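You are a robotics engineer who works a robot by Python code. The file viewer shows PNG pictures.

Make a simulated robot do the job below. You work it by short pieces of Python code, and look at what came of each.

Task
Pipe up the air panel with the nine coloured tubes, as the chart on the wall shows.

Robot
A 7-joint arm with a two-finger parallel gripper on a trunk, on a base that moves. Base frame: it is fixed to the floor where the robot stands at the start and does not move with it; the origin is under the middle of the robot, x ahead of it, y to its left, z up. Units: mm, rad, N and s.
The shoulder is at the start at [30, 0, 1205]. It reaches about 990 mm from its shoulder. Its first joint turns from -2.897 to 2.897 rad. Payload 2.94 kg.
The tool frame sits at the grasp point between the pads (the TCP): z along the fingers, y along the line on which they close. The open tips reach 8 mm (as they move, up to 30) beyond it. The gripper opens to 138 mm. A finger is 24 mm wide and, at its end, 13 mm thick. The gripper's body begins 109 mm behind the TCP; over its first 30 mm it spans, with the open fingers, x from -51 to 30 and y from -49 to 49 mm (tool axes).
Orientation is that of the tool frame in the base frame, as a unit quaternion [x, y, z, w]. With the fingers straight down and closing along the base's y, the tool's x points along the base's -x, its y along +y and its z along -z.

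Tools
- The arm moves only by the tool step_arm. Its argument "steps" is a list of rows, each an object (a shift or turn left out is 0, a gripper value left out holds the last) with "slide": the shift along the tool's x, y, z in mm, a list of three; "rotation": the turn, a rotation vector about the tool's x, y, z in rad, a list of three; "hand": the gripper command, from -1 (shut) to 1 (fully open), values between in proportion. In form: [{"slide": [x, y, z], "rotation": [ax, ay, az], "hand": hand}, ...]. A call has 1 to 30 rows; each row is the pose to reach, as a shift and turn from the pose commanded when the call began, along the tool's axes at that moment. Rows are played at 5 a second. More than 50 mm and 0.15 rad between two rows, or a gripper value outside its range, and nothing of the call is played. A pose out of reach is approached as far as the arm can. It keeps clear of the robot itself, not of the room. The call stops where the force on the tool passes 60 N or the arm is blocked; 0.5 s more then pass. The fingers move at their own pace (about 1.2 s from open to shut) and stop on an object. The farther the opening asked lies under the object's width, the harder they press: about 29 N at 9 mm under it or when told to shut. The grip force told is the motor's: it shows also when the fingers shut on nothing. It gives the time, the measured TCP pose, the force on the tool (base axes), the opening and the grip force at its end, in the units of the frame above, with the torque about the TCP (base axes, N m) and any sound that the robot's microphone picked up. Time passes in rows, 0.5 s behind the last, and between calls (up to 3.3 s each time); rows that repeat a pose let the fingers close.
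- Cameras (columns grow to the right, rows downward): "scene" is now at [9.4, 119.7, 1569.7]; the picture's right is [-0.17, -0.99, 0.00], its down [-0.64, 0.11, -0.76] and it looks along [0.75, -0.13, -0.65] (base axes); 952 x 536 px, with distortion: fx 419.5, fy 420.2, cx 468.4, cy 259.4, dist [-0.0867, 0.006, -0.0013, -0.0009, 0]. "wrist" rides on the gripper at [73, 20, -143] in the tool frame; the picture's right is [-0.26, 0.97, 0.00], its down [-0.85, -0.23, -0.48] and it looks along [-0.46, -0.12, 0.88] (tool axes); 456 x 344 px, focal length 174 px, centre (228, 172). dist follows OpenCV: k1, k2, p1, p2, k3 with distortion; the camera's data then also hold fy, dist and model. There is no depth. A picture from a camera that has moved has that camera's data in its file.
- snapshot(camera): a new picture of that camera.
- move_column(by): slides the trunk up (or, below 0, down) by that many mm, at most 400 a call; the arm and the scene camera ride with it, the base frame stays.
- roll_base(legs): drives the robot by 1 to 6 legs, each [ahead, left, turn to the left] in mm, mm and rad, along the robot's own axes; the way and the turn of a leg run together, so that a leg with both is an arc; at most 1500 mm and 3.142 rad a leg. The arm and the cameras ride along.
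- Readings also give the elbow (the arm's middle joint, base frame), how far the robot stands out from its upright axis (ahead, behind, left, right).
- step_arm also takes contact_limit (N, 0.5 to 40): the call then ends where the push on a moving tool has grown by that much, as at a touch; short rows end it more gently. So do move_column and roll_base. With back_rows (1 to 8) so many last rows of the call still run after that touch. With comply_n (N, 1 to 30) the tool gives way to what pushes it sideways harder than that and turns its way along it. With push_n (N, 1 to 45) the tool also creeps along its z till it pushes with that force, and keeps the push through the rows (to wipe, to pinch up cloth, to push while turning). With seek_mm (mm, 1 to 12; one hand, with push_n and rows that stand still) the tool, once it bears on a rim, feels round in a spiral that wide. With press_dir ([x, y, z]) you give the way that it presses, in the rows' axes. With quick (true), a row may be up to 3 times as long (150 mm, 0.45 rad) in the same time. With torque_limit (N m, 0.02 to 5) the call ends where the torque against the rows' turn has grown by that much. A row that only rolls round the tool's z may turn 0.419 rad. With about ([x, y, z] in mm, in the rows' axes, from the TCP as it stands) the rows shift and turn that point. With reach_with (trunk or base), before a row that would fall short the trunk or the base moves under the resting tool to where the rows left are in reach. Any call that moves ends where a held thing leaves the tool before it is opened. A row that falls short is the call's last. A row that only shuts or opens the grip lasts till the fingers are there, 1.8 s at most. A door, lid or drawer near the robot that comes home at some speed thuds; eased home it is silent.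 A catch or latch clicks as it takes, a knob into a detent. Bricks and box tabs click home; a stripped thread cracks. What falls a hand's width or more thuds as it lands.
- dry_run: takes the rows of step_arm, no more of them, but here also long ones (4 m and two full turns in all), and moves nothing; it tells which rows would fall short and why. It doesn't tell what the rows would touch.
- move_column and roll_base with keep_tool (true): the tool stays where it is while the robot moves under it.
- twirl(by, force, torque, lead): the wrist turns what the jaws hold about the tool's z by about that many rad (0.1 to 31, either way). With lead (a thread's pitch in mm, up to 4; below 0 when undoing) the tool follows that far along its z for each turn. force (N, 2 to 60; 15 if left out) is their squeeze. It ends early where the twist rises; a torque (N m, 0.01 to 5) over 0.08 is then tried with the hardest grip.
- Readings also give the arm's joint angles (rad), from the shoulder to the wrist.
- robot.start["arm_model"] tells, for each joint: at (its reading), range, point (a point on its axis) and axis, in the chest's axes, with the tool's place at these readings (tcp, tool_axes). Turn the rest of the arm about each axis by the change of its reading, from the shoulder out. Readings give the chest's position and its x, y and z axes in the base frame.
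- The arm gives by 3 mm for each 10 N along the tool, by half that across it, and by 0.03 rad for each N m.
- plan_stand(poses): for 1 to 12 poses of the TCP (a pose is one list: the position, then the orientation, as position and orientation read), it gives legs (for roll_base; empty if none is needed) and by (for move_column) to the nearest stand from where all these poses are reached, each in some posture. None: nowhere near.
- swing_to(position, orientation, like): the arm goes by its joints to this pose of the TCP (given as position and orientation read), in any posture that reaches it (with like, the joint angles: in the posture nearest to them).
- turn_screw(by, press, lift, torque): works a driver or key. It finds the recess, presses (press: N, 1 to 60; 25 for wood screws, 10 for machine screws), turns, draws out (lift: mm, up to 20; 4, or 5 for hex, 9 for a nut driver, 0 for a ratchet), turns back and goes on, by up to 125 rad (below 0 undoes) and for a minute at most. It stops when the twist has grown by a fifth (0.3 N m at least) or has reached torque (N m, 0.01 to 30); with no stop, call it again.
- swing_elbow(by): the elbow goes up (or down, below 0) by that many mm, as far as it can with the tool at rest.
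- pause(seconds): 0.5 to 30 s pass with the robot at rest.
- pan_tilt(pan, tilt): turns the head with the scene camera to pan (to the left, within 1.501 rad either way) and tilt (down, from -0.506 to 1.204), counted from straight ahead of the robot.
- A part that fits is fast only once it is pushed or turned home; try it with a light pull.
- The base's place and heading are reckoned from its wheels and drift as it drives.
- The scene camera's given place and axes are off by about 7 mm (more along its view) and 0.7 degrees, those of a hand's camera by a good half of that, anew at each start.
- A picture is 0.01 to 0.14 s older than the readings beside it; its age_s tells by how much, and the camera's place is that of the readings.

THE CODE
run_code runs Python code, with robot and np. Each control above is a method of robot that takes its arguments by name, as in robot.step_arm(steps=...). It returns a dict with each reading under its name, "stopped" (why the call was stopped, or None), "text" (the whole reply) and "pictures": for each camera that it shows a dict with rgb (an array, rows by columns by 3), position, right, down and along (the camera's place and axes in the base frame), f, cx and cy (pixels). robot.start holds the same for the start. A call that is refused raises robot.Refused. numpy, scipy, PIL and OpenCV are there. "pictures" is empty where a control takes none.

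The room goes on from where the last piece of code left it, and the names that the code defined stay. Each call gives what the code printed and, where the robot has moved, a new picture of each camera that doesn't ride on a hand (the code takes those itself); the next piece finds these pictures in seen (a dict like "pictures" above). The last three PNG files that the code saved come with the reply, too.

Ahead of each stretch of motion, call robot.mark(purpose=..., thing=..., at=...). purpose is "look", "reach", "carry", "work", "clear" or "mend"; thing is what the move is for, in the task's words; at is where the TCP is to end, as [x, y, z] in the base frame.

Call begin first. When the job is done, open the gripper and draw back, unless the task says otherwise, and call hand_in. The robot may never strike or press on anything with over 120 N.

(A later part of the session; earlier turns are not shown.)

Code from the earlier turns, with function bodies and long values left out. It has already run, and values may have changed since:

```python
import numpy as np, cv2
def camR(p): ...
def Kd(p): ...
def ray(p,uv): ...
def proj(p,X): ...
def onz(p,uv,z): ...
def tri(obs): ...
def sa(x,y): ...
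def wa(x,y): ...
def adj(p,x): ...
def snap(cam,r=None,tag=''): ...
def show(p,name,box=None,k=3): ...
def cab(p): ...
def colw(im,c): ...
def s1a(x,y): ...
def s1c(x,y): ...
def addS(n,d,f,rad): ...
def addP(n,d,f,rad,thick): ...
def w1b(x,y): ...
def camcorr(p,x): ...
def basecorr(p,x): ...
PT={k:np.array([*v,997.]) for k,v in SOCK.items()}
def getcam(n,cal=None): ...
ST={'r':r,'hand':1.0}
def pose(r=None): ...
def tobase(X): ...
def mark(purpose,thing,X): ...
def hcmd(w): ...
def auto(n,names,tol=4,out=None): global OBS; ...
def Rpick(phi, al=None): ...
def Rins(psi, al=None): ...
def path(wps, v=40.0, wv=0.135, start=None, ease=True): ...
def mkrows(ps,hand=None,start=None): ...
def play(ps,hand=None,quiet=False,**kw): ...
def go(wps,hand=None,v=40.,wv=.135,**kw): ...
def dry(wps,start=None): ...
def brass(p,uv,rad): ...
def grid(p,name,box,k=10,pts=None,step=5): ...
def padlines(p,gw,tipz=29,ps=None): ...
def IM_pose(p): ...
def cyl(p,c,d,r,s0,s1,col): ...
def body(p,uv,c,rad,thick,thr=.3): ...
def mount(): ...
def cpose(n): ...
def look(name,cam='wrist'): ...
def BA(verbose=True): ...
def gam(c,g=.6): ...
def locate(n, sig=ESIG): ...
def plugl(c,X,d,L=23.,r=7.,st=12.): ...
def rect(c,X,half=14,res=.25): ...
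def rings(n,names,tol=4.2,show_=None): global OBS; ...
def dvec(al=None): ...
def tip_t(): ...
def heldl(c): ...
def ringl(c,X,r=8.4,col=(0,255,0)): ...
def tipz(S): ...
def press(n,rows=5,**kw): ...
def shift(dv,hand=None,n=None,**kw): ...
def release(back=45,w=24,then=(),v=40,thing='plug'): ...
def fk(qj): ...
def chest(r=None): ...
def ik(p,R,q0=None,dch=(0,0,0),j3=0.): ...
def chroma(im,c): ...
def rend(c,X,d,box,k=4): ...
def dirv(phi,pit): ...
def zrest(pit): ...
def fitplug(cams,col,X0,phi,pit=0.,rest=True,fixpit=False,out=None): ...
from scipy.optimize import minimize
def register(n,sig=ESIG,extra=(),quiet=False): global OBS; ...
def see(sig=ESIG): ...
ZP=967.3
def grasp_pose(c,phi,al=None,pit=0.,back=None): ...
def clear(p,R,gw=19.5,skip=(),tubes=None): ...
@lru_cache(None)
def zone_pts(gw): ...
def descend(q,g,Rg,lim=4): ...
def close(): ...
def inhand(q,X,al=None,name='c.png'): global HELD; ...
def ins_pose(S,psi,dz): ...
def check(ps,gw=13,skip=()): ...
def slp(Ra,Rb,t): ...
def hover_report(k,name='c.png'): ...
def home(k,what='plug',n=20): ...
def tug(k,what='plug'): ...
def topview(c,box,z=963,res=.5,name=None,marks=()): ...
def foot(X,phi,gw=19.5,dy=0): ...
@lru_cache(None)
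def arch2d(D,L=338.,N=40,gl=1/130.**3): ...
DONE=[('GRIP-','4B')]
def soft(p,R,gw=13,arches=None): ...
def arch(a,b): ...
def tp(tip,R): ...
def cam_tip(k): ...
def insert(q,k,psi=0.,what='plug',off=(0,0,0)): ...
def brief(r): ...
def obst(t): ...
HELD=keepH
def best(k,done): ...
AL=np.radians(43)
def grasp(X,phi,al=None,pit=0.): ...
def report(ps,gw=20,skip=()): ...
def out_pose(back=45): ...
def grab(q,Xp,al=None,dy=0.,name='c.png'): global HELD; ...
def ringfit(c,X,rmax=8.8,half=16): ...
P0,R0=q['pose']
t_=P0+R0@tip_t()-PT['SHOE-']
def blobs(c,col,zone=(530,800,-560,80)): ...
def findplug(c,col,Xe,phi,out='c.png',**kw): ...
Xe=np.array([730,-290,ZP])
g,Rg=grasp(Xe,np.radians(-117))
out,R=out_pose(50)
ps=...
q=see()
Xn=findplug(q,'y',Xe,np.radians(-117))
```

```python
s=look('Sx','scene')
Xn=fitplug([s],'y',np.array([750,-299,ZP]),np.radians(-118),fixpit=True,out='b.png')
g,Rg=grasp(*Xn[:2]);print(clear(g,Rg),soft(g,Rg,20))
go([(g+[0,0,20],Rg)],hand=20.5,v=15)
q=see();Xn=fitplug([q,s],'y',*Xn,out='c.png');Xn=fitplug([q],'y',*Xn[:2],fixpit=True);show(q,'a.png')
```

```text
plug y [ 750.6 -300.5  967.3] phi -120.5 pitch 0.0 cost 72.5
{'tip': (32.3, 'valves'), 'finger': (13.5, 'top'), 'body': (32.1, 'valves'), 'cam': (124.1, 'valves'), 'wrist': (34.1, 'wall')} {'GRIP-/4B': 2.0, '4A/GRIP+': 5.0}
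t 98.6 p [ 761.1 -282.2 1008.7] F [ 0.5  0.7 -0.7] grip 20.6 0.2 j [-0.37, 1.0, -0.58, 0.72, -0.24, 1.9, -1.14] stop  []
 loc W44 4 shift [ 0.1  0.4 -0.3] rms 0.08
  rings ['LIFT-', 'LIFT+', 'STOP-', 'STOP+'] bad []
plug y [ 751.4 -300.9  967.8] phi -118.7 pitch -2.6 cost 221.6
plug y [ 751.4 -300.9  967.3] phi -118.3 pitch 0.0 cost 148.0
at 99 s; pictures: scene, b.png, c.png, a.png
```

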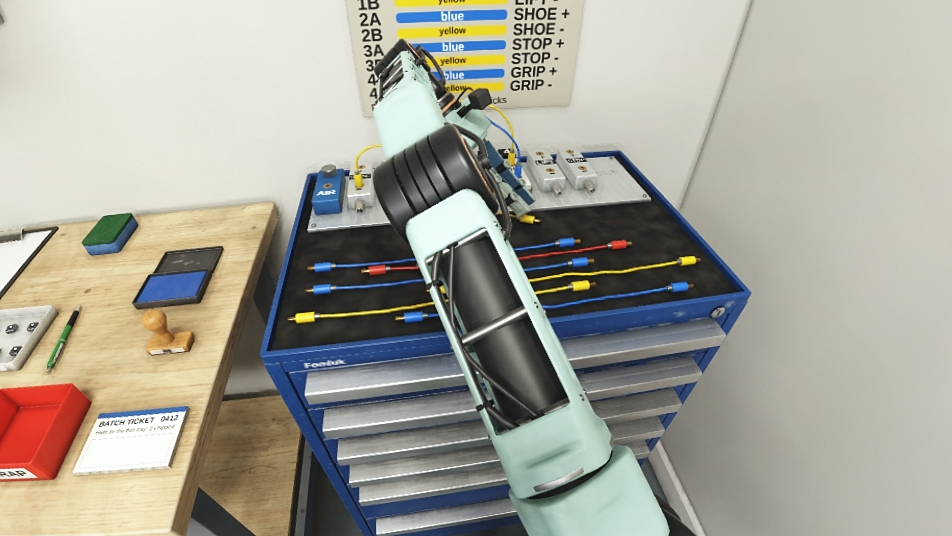

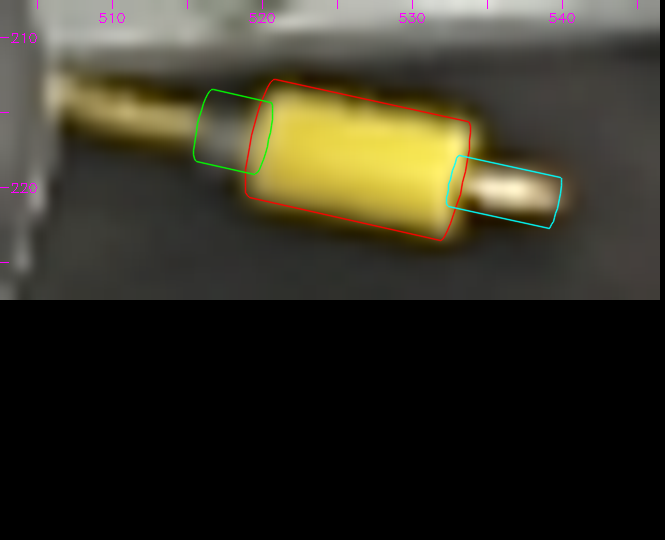

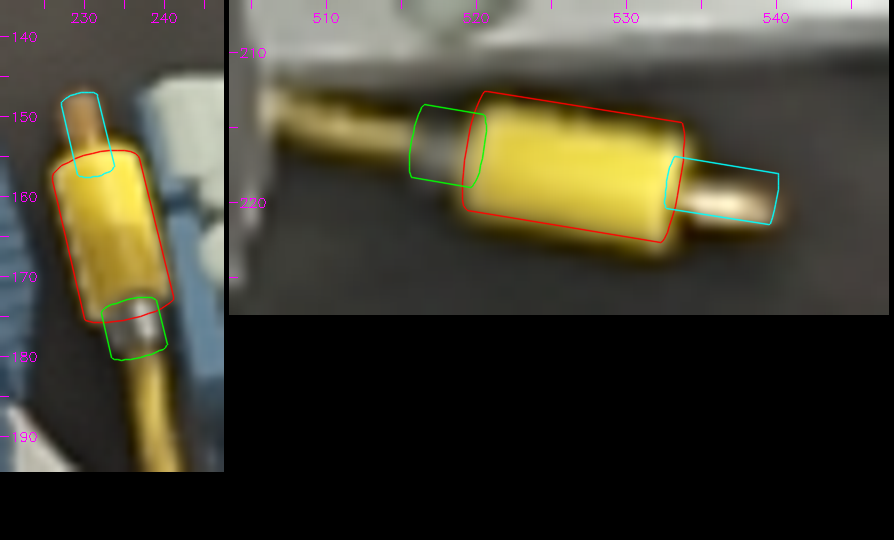

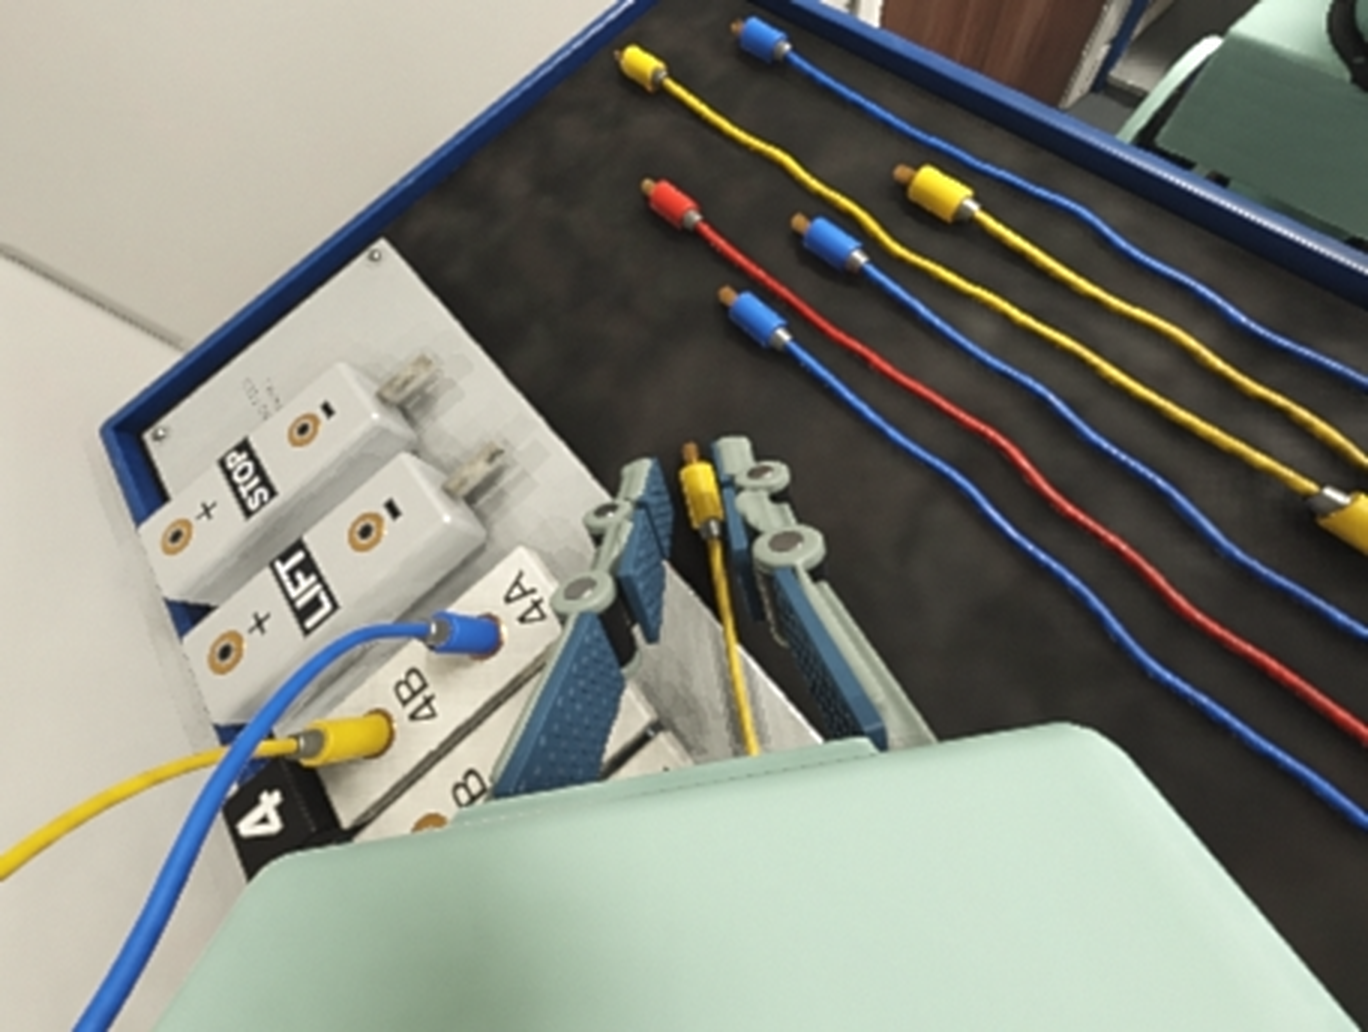

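```python
if grab(q,Xn,name='b.png'):
    p0,R0=pose();hp,Ri=ins_pose(PT['2B'],0,8)
    ps=path([(p0+[-4,2,30],slp(R0,Ri,.06)),tp((755,-262,1030),slp(R0,Ri,.6)),tp((815,-226,1020),Ri),tp((865,-222,1010),Ri),(hp,Ri)],v=32);report(ps[2:],13)
    mark('carry','yellow tube to 2B',ins_pose(PT['2B'],0,-12)[0])
    play(ps,0)
    q=hover_report('2B');show(q,'a.png')
```

```text
t 99.8 p [ 758.8 -283.1  988.3] F [-0.6 -0.6 -0.4] grip 20.6 0.1 j [-0.4, 0.98, -0.57, 0.82, -0.25, 1.82, -1.12] stop  []
  off [-1.9  0.7 -0. ]
t 100.8 p [ 758.8 -283.1  988.2] F [-0.3  0.5 -0.7] grip 13.4 28.9 j [-0.4, 0.98, -0.58, 0.82, -0.25, 1.82, -1.12] stop  ['mean force: [0.1, -0.03, 0.01]']
 loc W45 5 shift [-0.2  0.9  0.7] rms 0.13
  rings ['3A', 'LIFT-', 'LIFT+', 'STOP-', 'STOP+'] bad []
  in hand d,h,y 19.9 -21.6 -0.3
GRIPPED
  clear {'tip': (23.3, 'valves'), 'finger': (43.8, 'valves'), 'body': (107.8, '4A'), 'cam': (109.6, 'top'), 'wrist': (77.5, 'wall')}
  soft [29, 44, 62, 67, 69, 72, 73, 71, 69, 65, 61, 55, 36, 25, 18]
t 104.7 p [ 873.5 -221.5 1049.3] F [-0.2  0.4  0.2] grip 13.4 29.0 j [-0.45, 0.36, -0.56, 1.64, 0.42, 0.47, -0.3] stop  []
 loc W46 10 shift [-0.7  1.1 -0.5] rms 0.14
  rings ['P', '1A', '1B', '2A', '2B', '3A', '3B', 'LIFT-', 'STOP-', 'STOP+'] bad []
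  tip-socket [ 0.7 -0.4  8.7] axis [  -0.7   -0.4 -100. ]
at 105 s; pictures: scene, b.png, c.png, a.png
```

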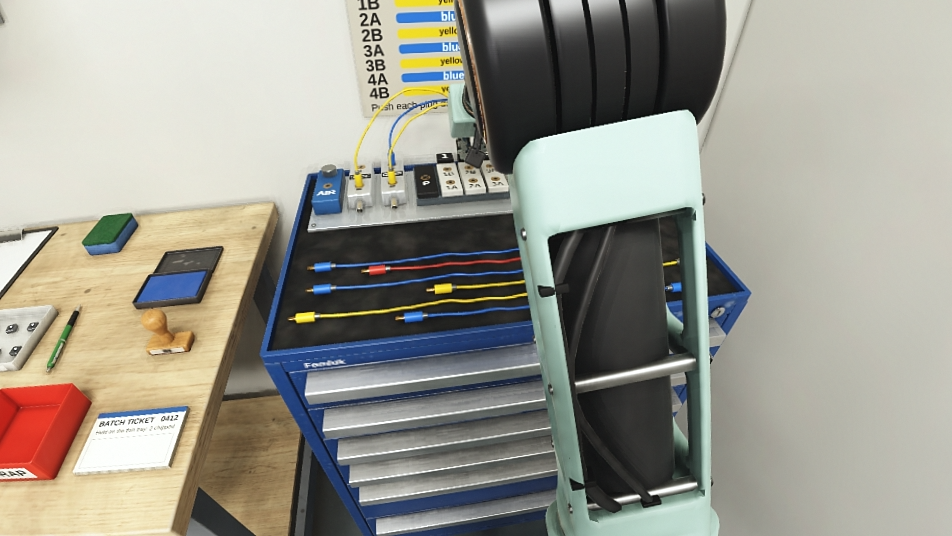

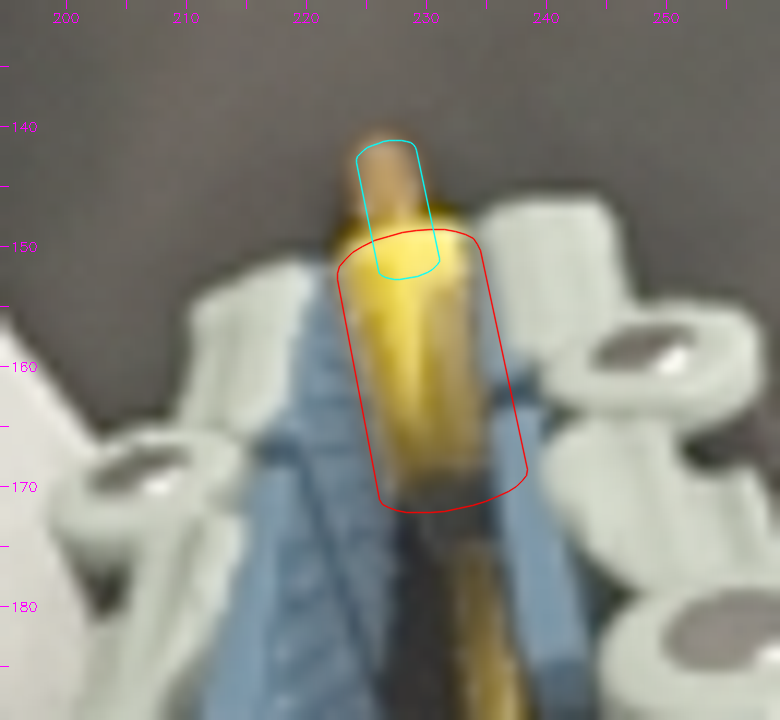

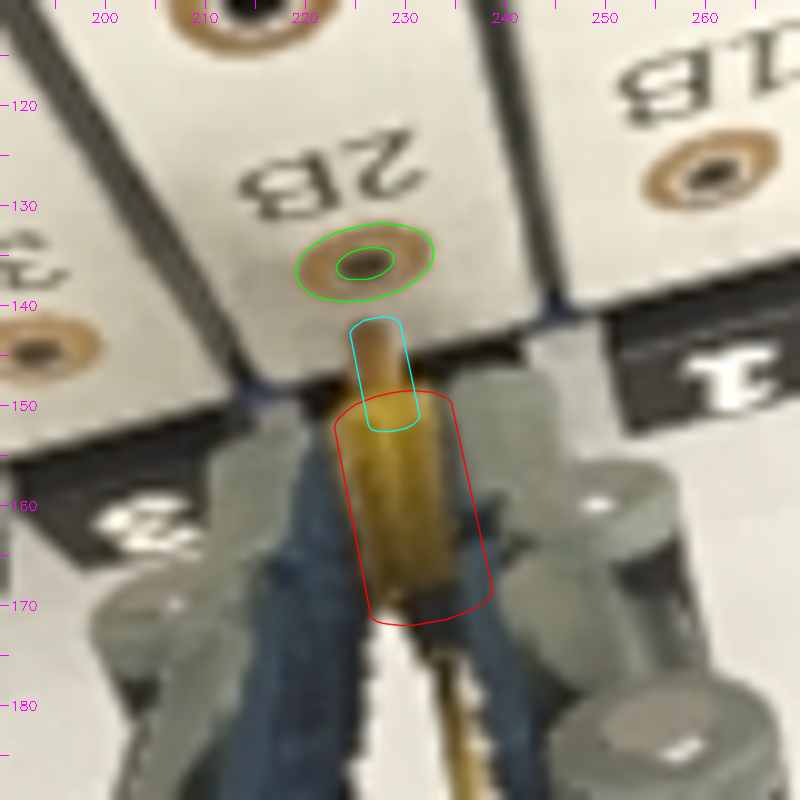

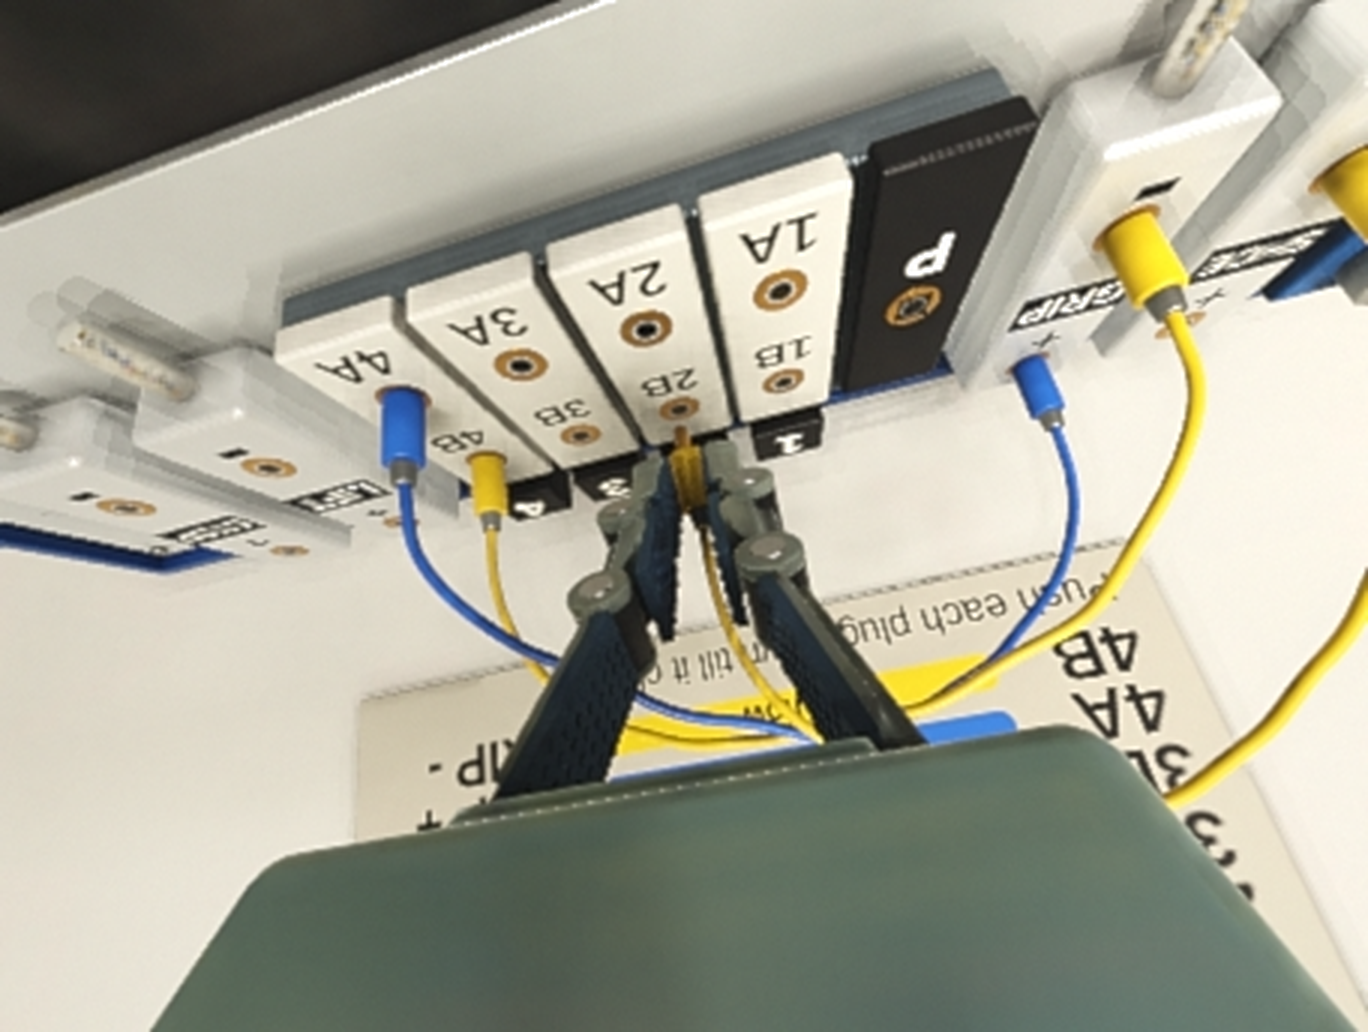

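```python
HELD['c'][1]=0
ok=insert(q,'2B',0,'yellow plug')
q=hover_report('2B');show(q,'a.png')
```

```text
t 106.5 p [ 871.6 -222.1 1034.8] F [ 0.1 -0.1  0.5] grip 12.9 28.9 j [-0.43, 0.36, -0.52, 1.67, 0.45, 0.42, -0.33] stop stopped in row 6: the force on the tool changed by as much as was aske []
 loc W47 9 shift [-0.2 -0.8 -1.3] rms 0.14
  rings ['P', '1A', '1B', '2A', '2B', '3A', '3B', 'LIFT-', 'STOP-'] bad []
  cam tip [ 0.4  0.1 -5.3]  reading [-0.9  0.2 -4.4]
t 108.3 p [ 872.2 -221.7 1027.1] F [-0.9  1.2 19.5] grip 12.9 28.5 j [-0.4, 0.36, -0.48, 1.71, 0.48, 0.35, -0.37] stop  ['mean force: [-1.76, 0.1, 12.32]', 'heard: snap']
  tip [  1.    0.7 -11.3]
t 109.0 p [ 871.7 -221.3 1029. ] F [-0.2 -0.3 -6.5] grip 12.9 28.8 j [-0.42, 0.37, -0.52, 1.67, 0.44, 0.42, -0.33] stop  []
  tip [ -1.3   0.8 -10.4] Fz -6.5
HOLDS
 loc W48 8 shift [ 0.3  0.4 -0.3] rms 0.21
 loc W48 7 shift [ 0.4  0.5 -0.4] rms 0.11
  rings ['P', '1A', '1B', '2A', '3A', 'LIFT-', 'STOP-'] bad ['3B']
  tip-socket [ -0.   -0.  -11.2] axis [  -0.8    0.1 -100. ]
at 109 s; pictures: scene, c.png, a.png
```

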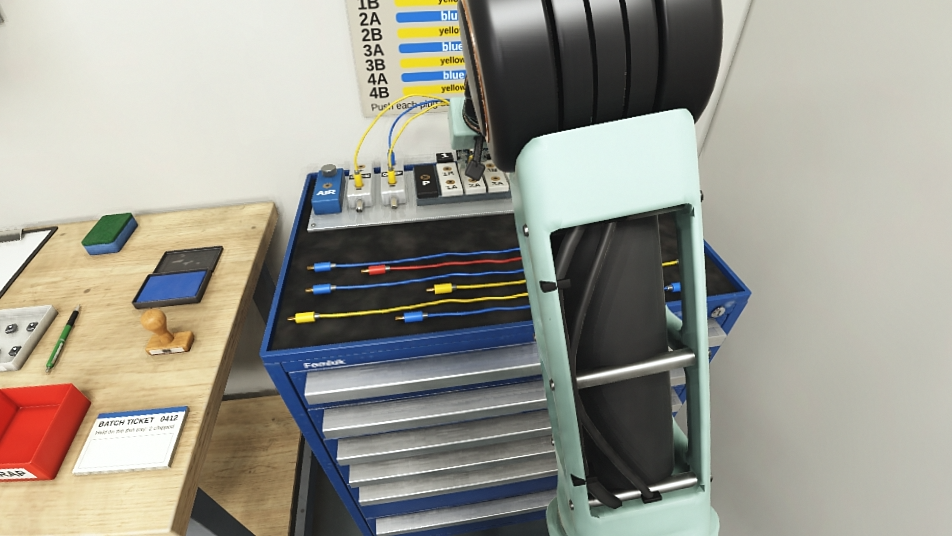

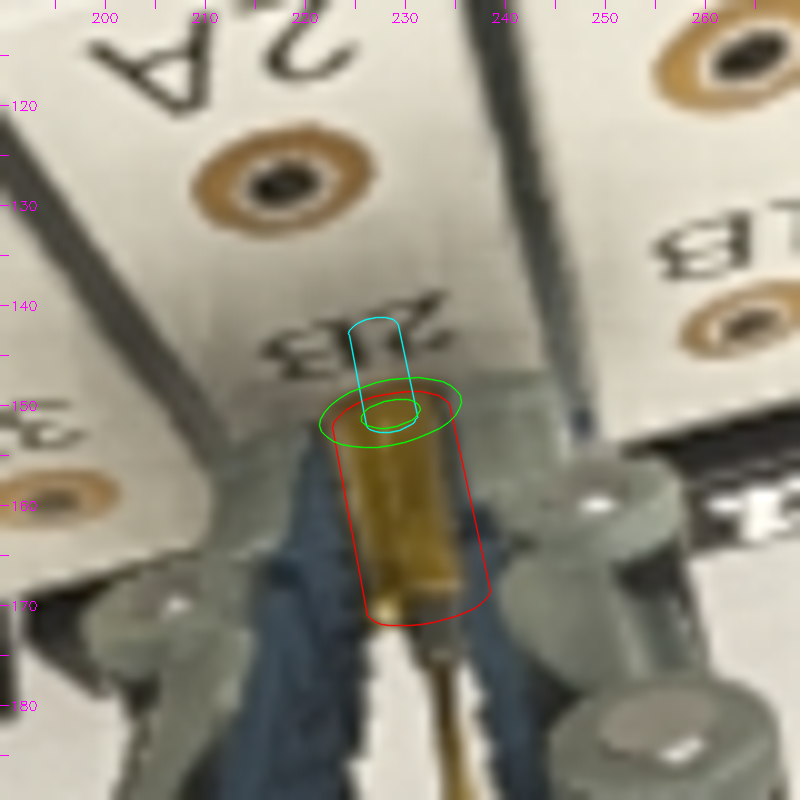

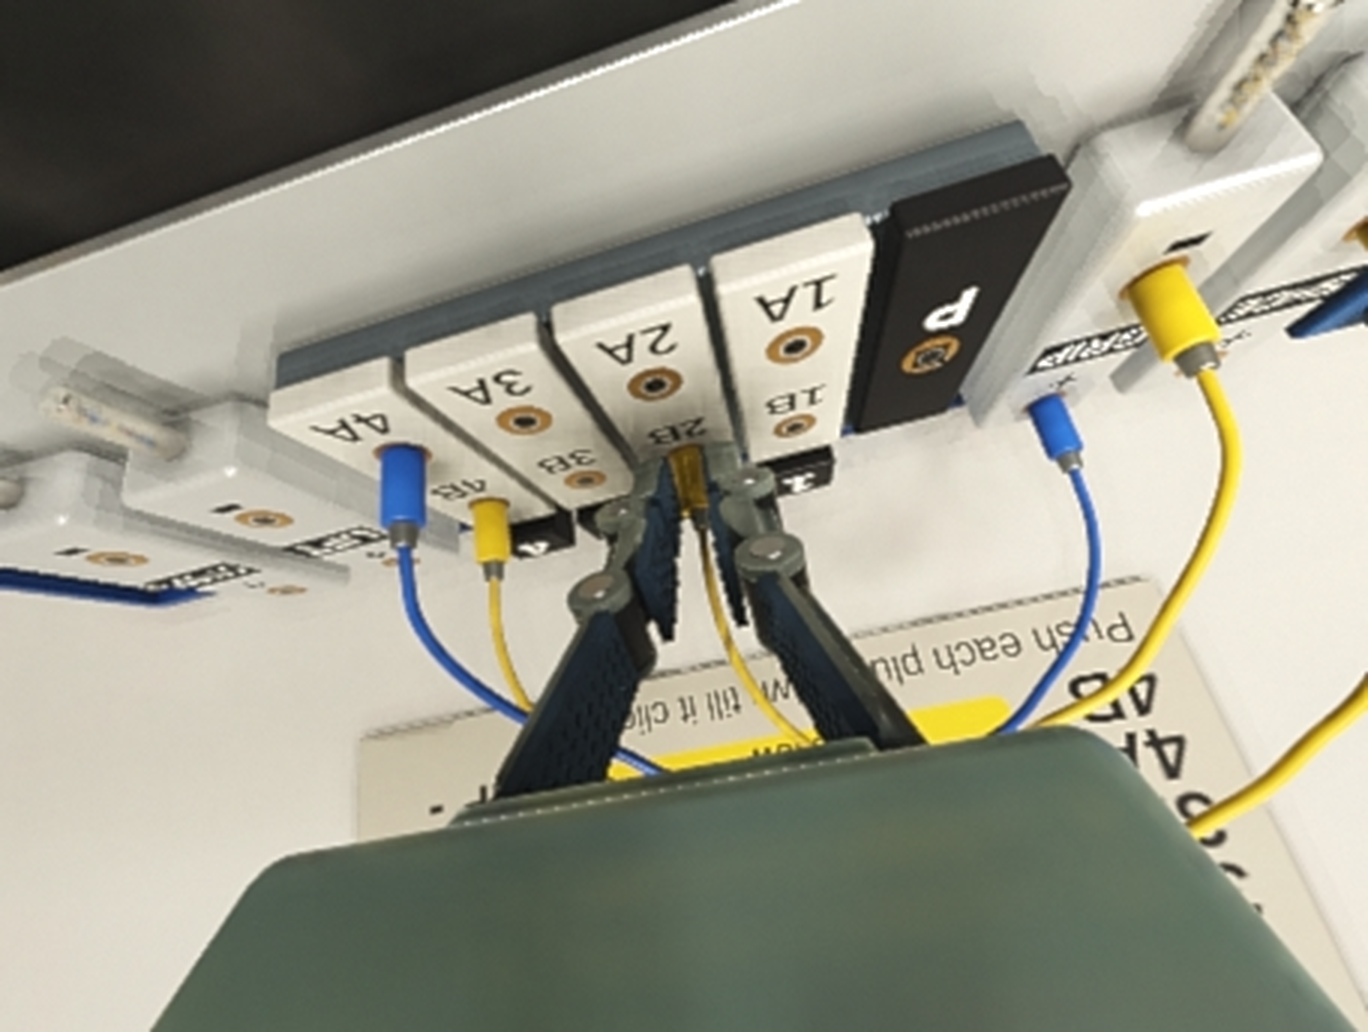

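```python
DONE.append(('2B','SHOE-'))
q44=register('W44',quiet=True)
Xn=fitplug([q44],'b',np.array([678,-346,ZP]),-np.pi/2,fixpit=True)
topview(q44,(610,720,-400,-280),964,.17,'b.png',foot(Xn[0],Xn[1]))
g,Rg=grasp(*Xn[:2]);p,R=pose();out=p+[-55,0,22]
ps=path([(out,R),(np.array([745,-265,1065.]),slp(R,Rg,.4)),(g+[8,8,42],slp(R,Rg,.92)),(g+[0,0,21],Rg)],v=38);report(ps)
release(thing='yellow plug in 2B',w=21)
mark('reach','right plug of the next blue tube',g)
play(ps,19.5)
q=see();Xn=fitplug([q,q44],'b',*Xn,fixpit=True,out='c.png');show(q,'a.png')
```

```text
loc W44 4 shift [ 0.1  0.4 -0.3] rms 0.08
plug b [ 677.2 -346.2  967.3] phi -90.1 pitch 0.0 cost 77.6
  clear {'tip': (14.6, 'valves'), 'finger': (34.5, 'top'), 'body': (82.4, 'top'), 'cam': (102.1, 'top'), 'wrist': (129.6, 'top')}
  soft [19, 45, 53, 58, 61, 63, 67, 72, 80, 87, 93, 99, 104, 110, 117, 124, 127, 128]
t 114.4 p [ 678.5 -326.8 1010.8] F [-0.8 -0.  -0.5] grip 19.1 0.1 j [-0.66, 0.42, -0.58, 1.73, -0.63, 1.24, -1.18] stop  []
 loc W49 6 shift [-0.5 -0.8 -0.7] rms 0.18
  rings ['3A', '3B', 'LIFT-', 'LIFT+', 'STOP-', 'STOP+'] bad []
plug b [ 677.2 -346.2  967.3] phi -90.1 pitch 0.0 cost 208.0
at 114 s; pictures: scene, b.png, c.png, a.png
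```

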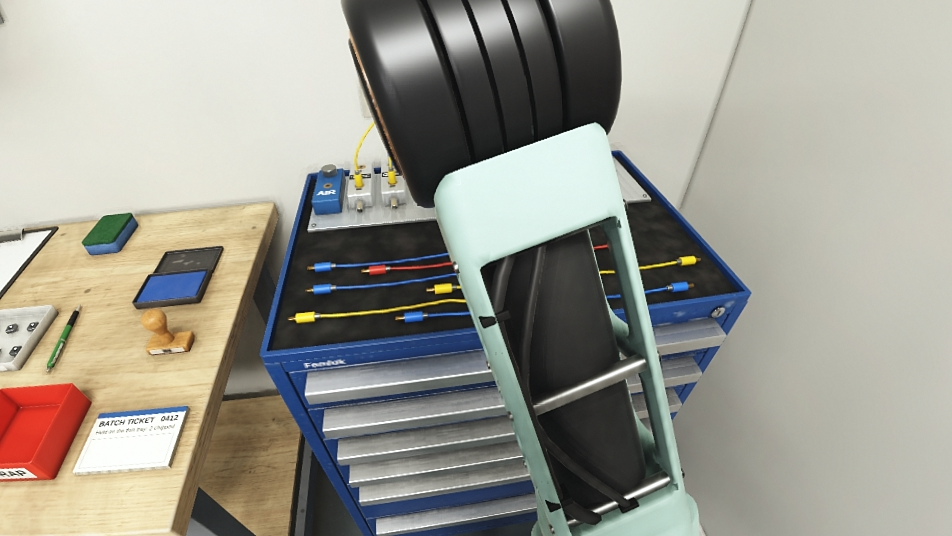

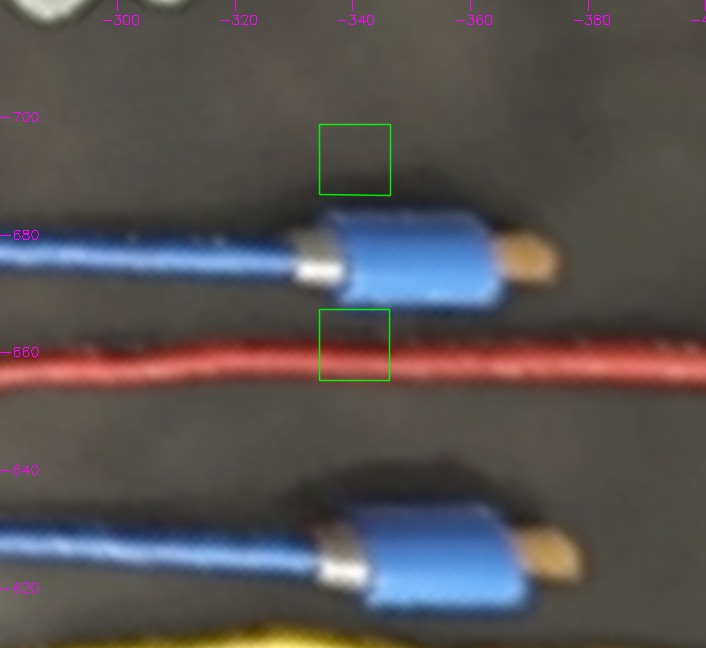

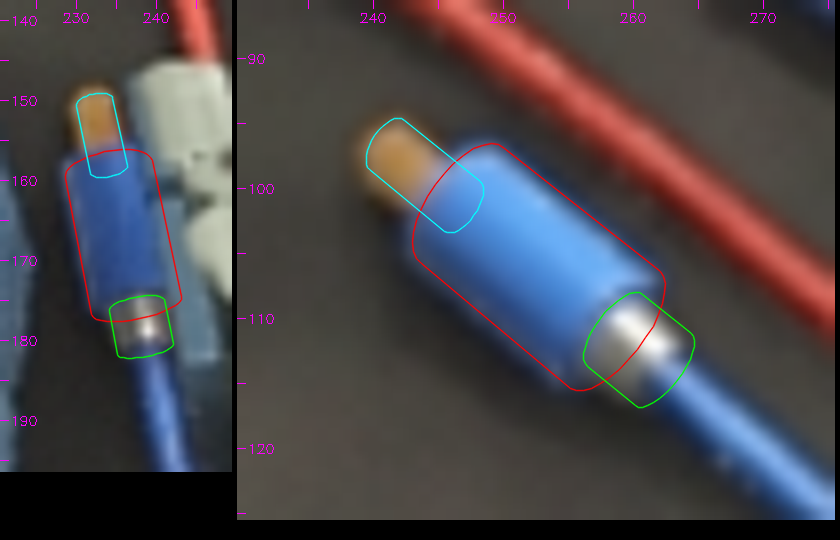

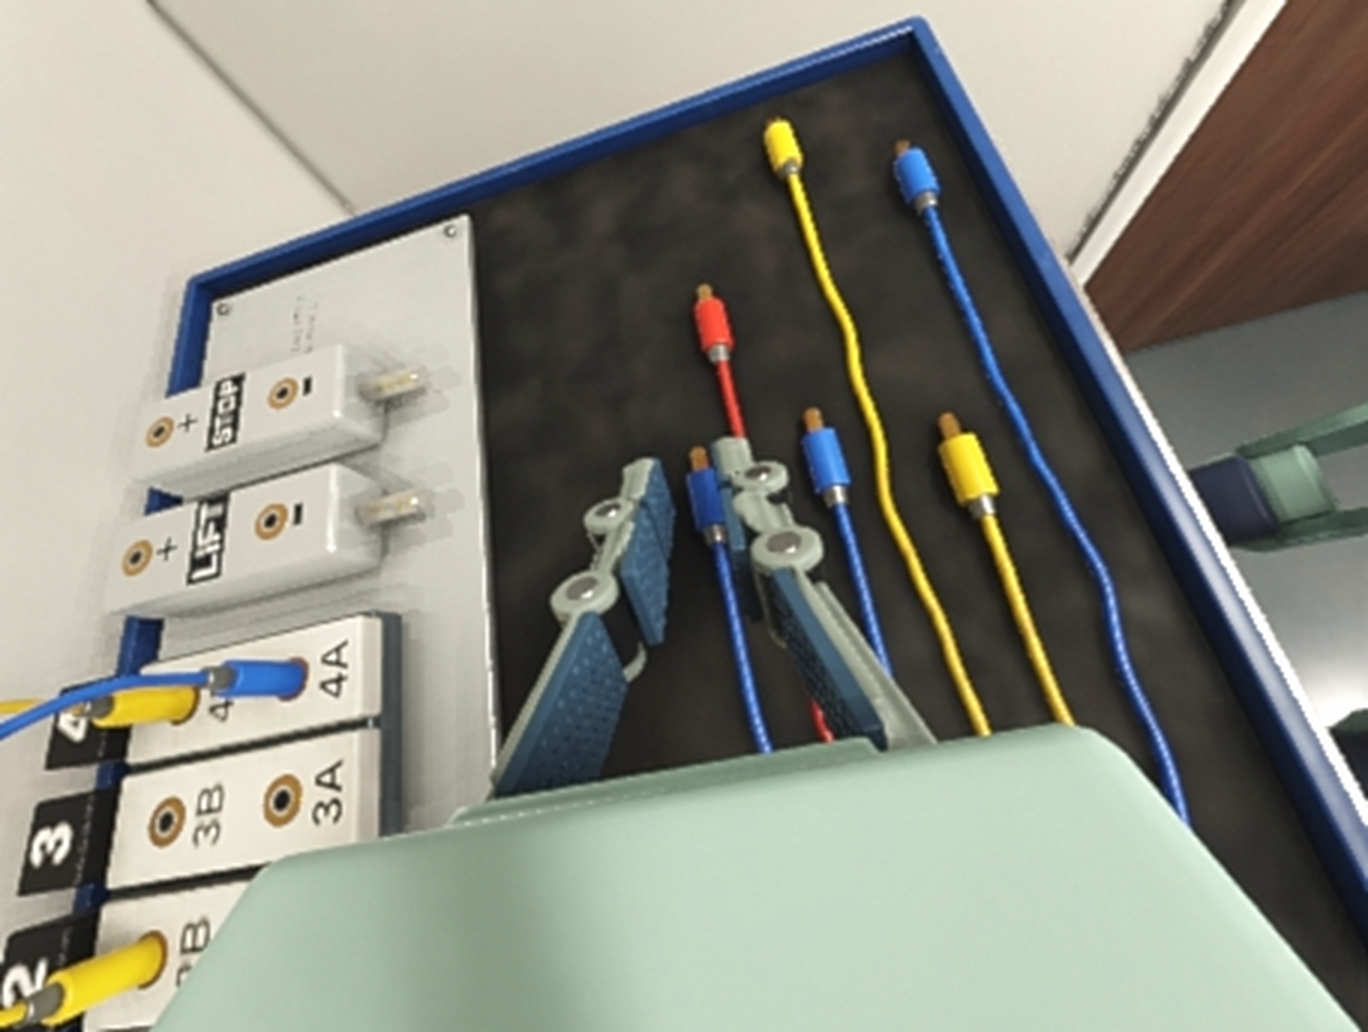

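```python
def grab(q,Xp,al=None,dy=0.,name='c.png',nudge=0.):
    global HELD
    al=AL if al is None else al
    X,phi,pit=Xp;n=np.array([-np.sin(phi),np.cos(phi),0])
    g,Rg=grasp(X+n*(dy+nudge),phi,al,pit)
    if nudge:
        ps=[(g+n*nudge*a+[0,0,dz],Rg) for a,dz in((-1,15),(-1,10),(-.9,6.5),(-.4,5.5),(0,5),(0,2.5),(0,0))]
        r=robot.step_arm(steps=mkrows(ps,None,q['pose']),contact_limit=4);ST['r']=r;brief(r);print('  off',pose()[0]-g)
    else: r=descend(q,g,Rg)
    if r['stopped'] and pose()[0][2]-g[2]>2.2: print('STOPPED HIGH');return False
    r=close();q=see();inhand(q,X,al,name)
    dt,ht=dvec(al);HELD['c']=HELD['c']+dt*.6-ht*1.3+[0,.15,0]
    ok=11.8<r['grip_width']<14.2
    print('GRIPPED' if ok else 'BAD GRIP');ST['q']=q;return ok
ok=grab(q,Xn,dy=1.2,nudge=4.6,name='b.png');show(ST['q'],'a.png')
```

```text
t 116.3 p [ 681.9 -325.6  988.4] F [-0.4 -0.4  0.4] grip 19.1 0.1 j [-0.65, 0.46, -0.57, 1.74, -0.62, 1.2, -1.16] stop  []
  off [-1.1  1.1  0.1]
t 117.2 p [ 681.8 -325.5  988.4] F [-0.6  0.1  1.3] grip 12.9 29.2 j [-0.65, 0.46, -0.57, 1.74, -0.62, 1.2, -1.16] stop  ['mean force: [-0.03, 0.0, 0.1]']
 loc W50 6 shift [ 0.8  0.5 -0.6] rms 0.24
 loc W50 5 shift [ 0.6  0.7 -0.4] rms 0.13
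  rings ['3A', 'LIFT-', 'LIFT+', 'STOP-', 'STOP+'] bad ['3B']
  in hand d,h,y 19.6 -21.4 5.1
GRIPPED
at 117 s; pictures: scene, b.png, a.png
```

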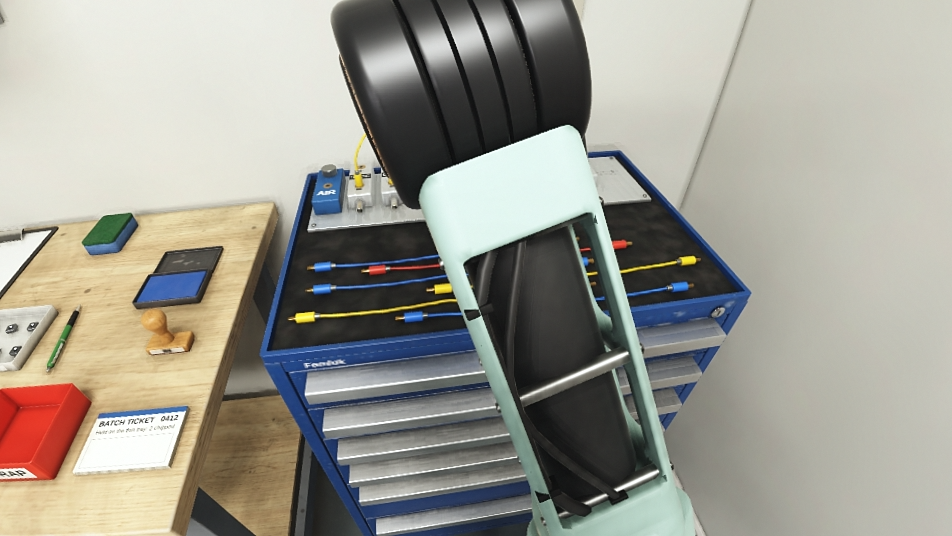

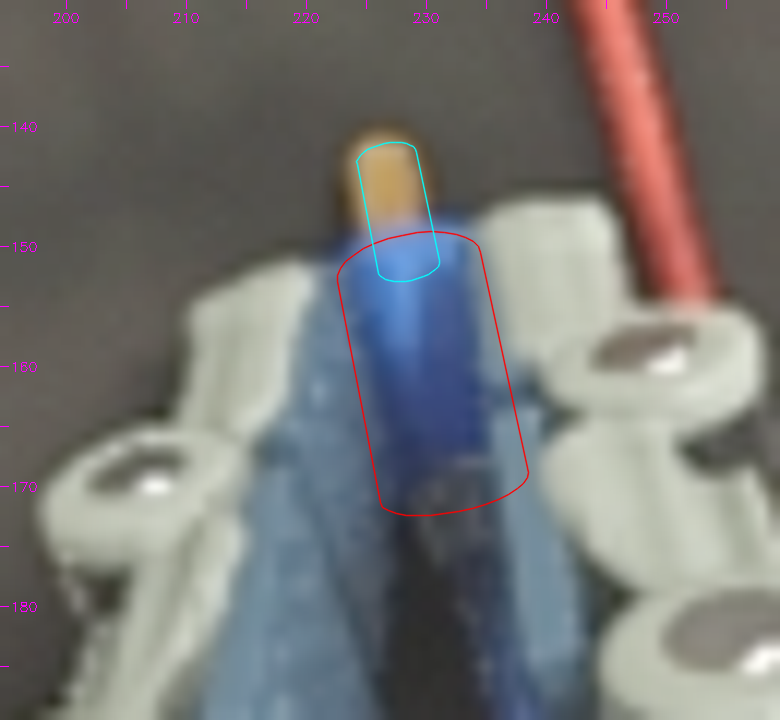

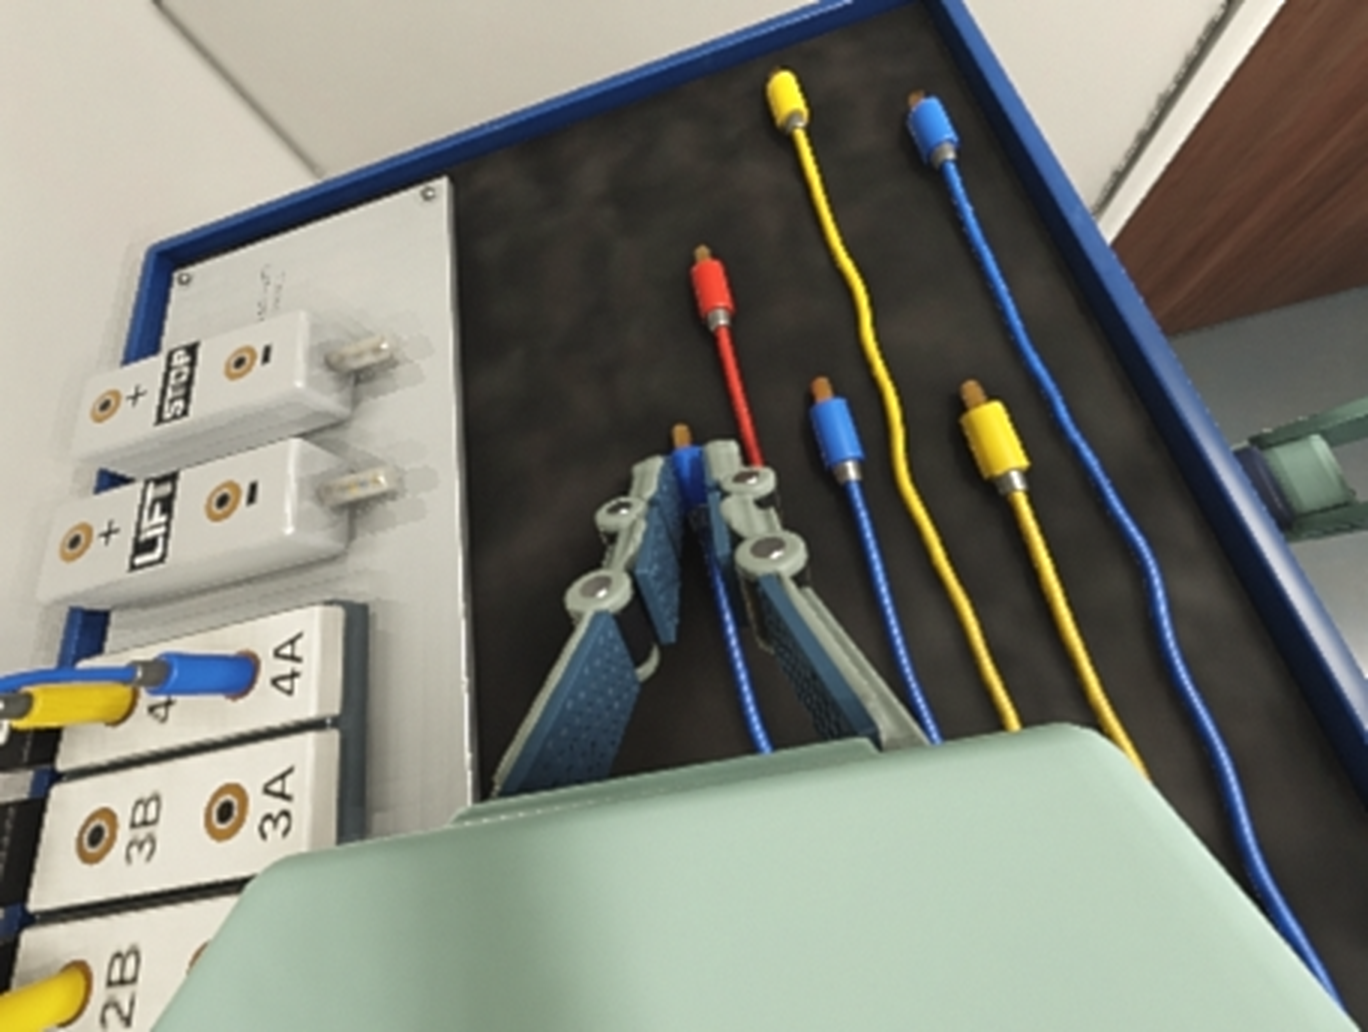

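```python
HELD['c']=HELD['c']+dvec(AL)[0]*.6;HELD['c'][1]=0
p0,R0=pose();hp,Ri=ins_pose(PT['2A'],0,8)
ps=path([(p0+[3,0,32],slp(R0,Ri,.05)),tp((745,-290,1030),slp(R0,Ri,.65)),tp((815,-232,1018),slp(R0,Ri,.98)),(hp,Ri)],v=35);report(ps[2:],13)
mark('carry','blue tube to 2A',ins_pose(PT['2A'],0,-12)[0])
play(ps,0)
q=hover_report('2A');show(q,'a.png')
```

```text
clear {'tip': (23.5, 'valves'), 'finger': (44.3, 'valves'), 'body': (131.6, 'top'), 'cam': (109.9, 'top'), 'wrist': (179.0, 'top')}
  soft [114, 113, 112, 107, 103, 95, 88, 80, 73, 67, 62, 57, 54, 48, 43]
t 121.1 p [ 822.7 -223.1 1047. ] F [ 0.5 -0.7 -0.6] grip 12.9 28.9 j [-0.5, 0.22, -0.56, 1.82, 0.28, 0.4, -0.22] stop  []
 loc W51 10 shift [-0.8 -0.3 -0.8] rms 0.1
  rings ['SHOE+', 'P', '1A', '1B', '2A', '3A', '3B', 'LIFT-', 'LIFT+', 'STOP-'] bad []
  tip-socket [ 0.5 -1.9  6.7] axis [  -0.8   -0.3 -100. ]
at 121 s; pictures: scene, c.png, a.png
```

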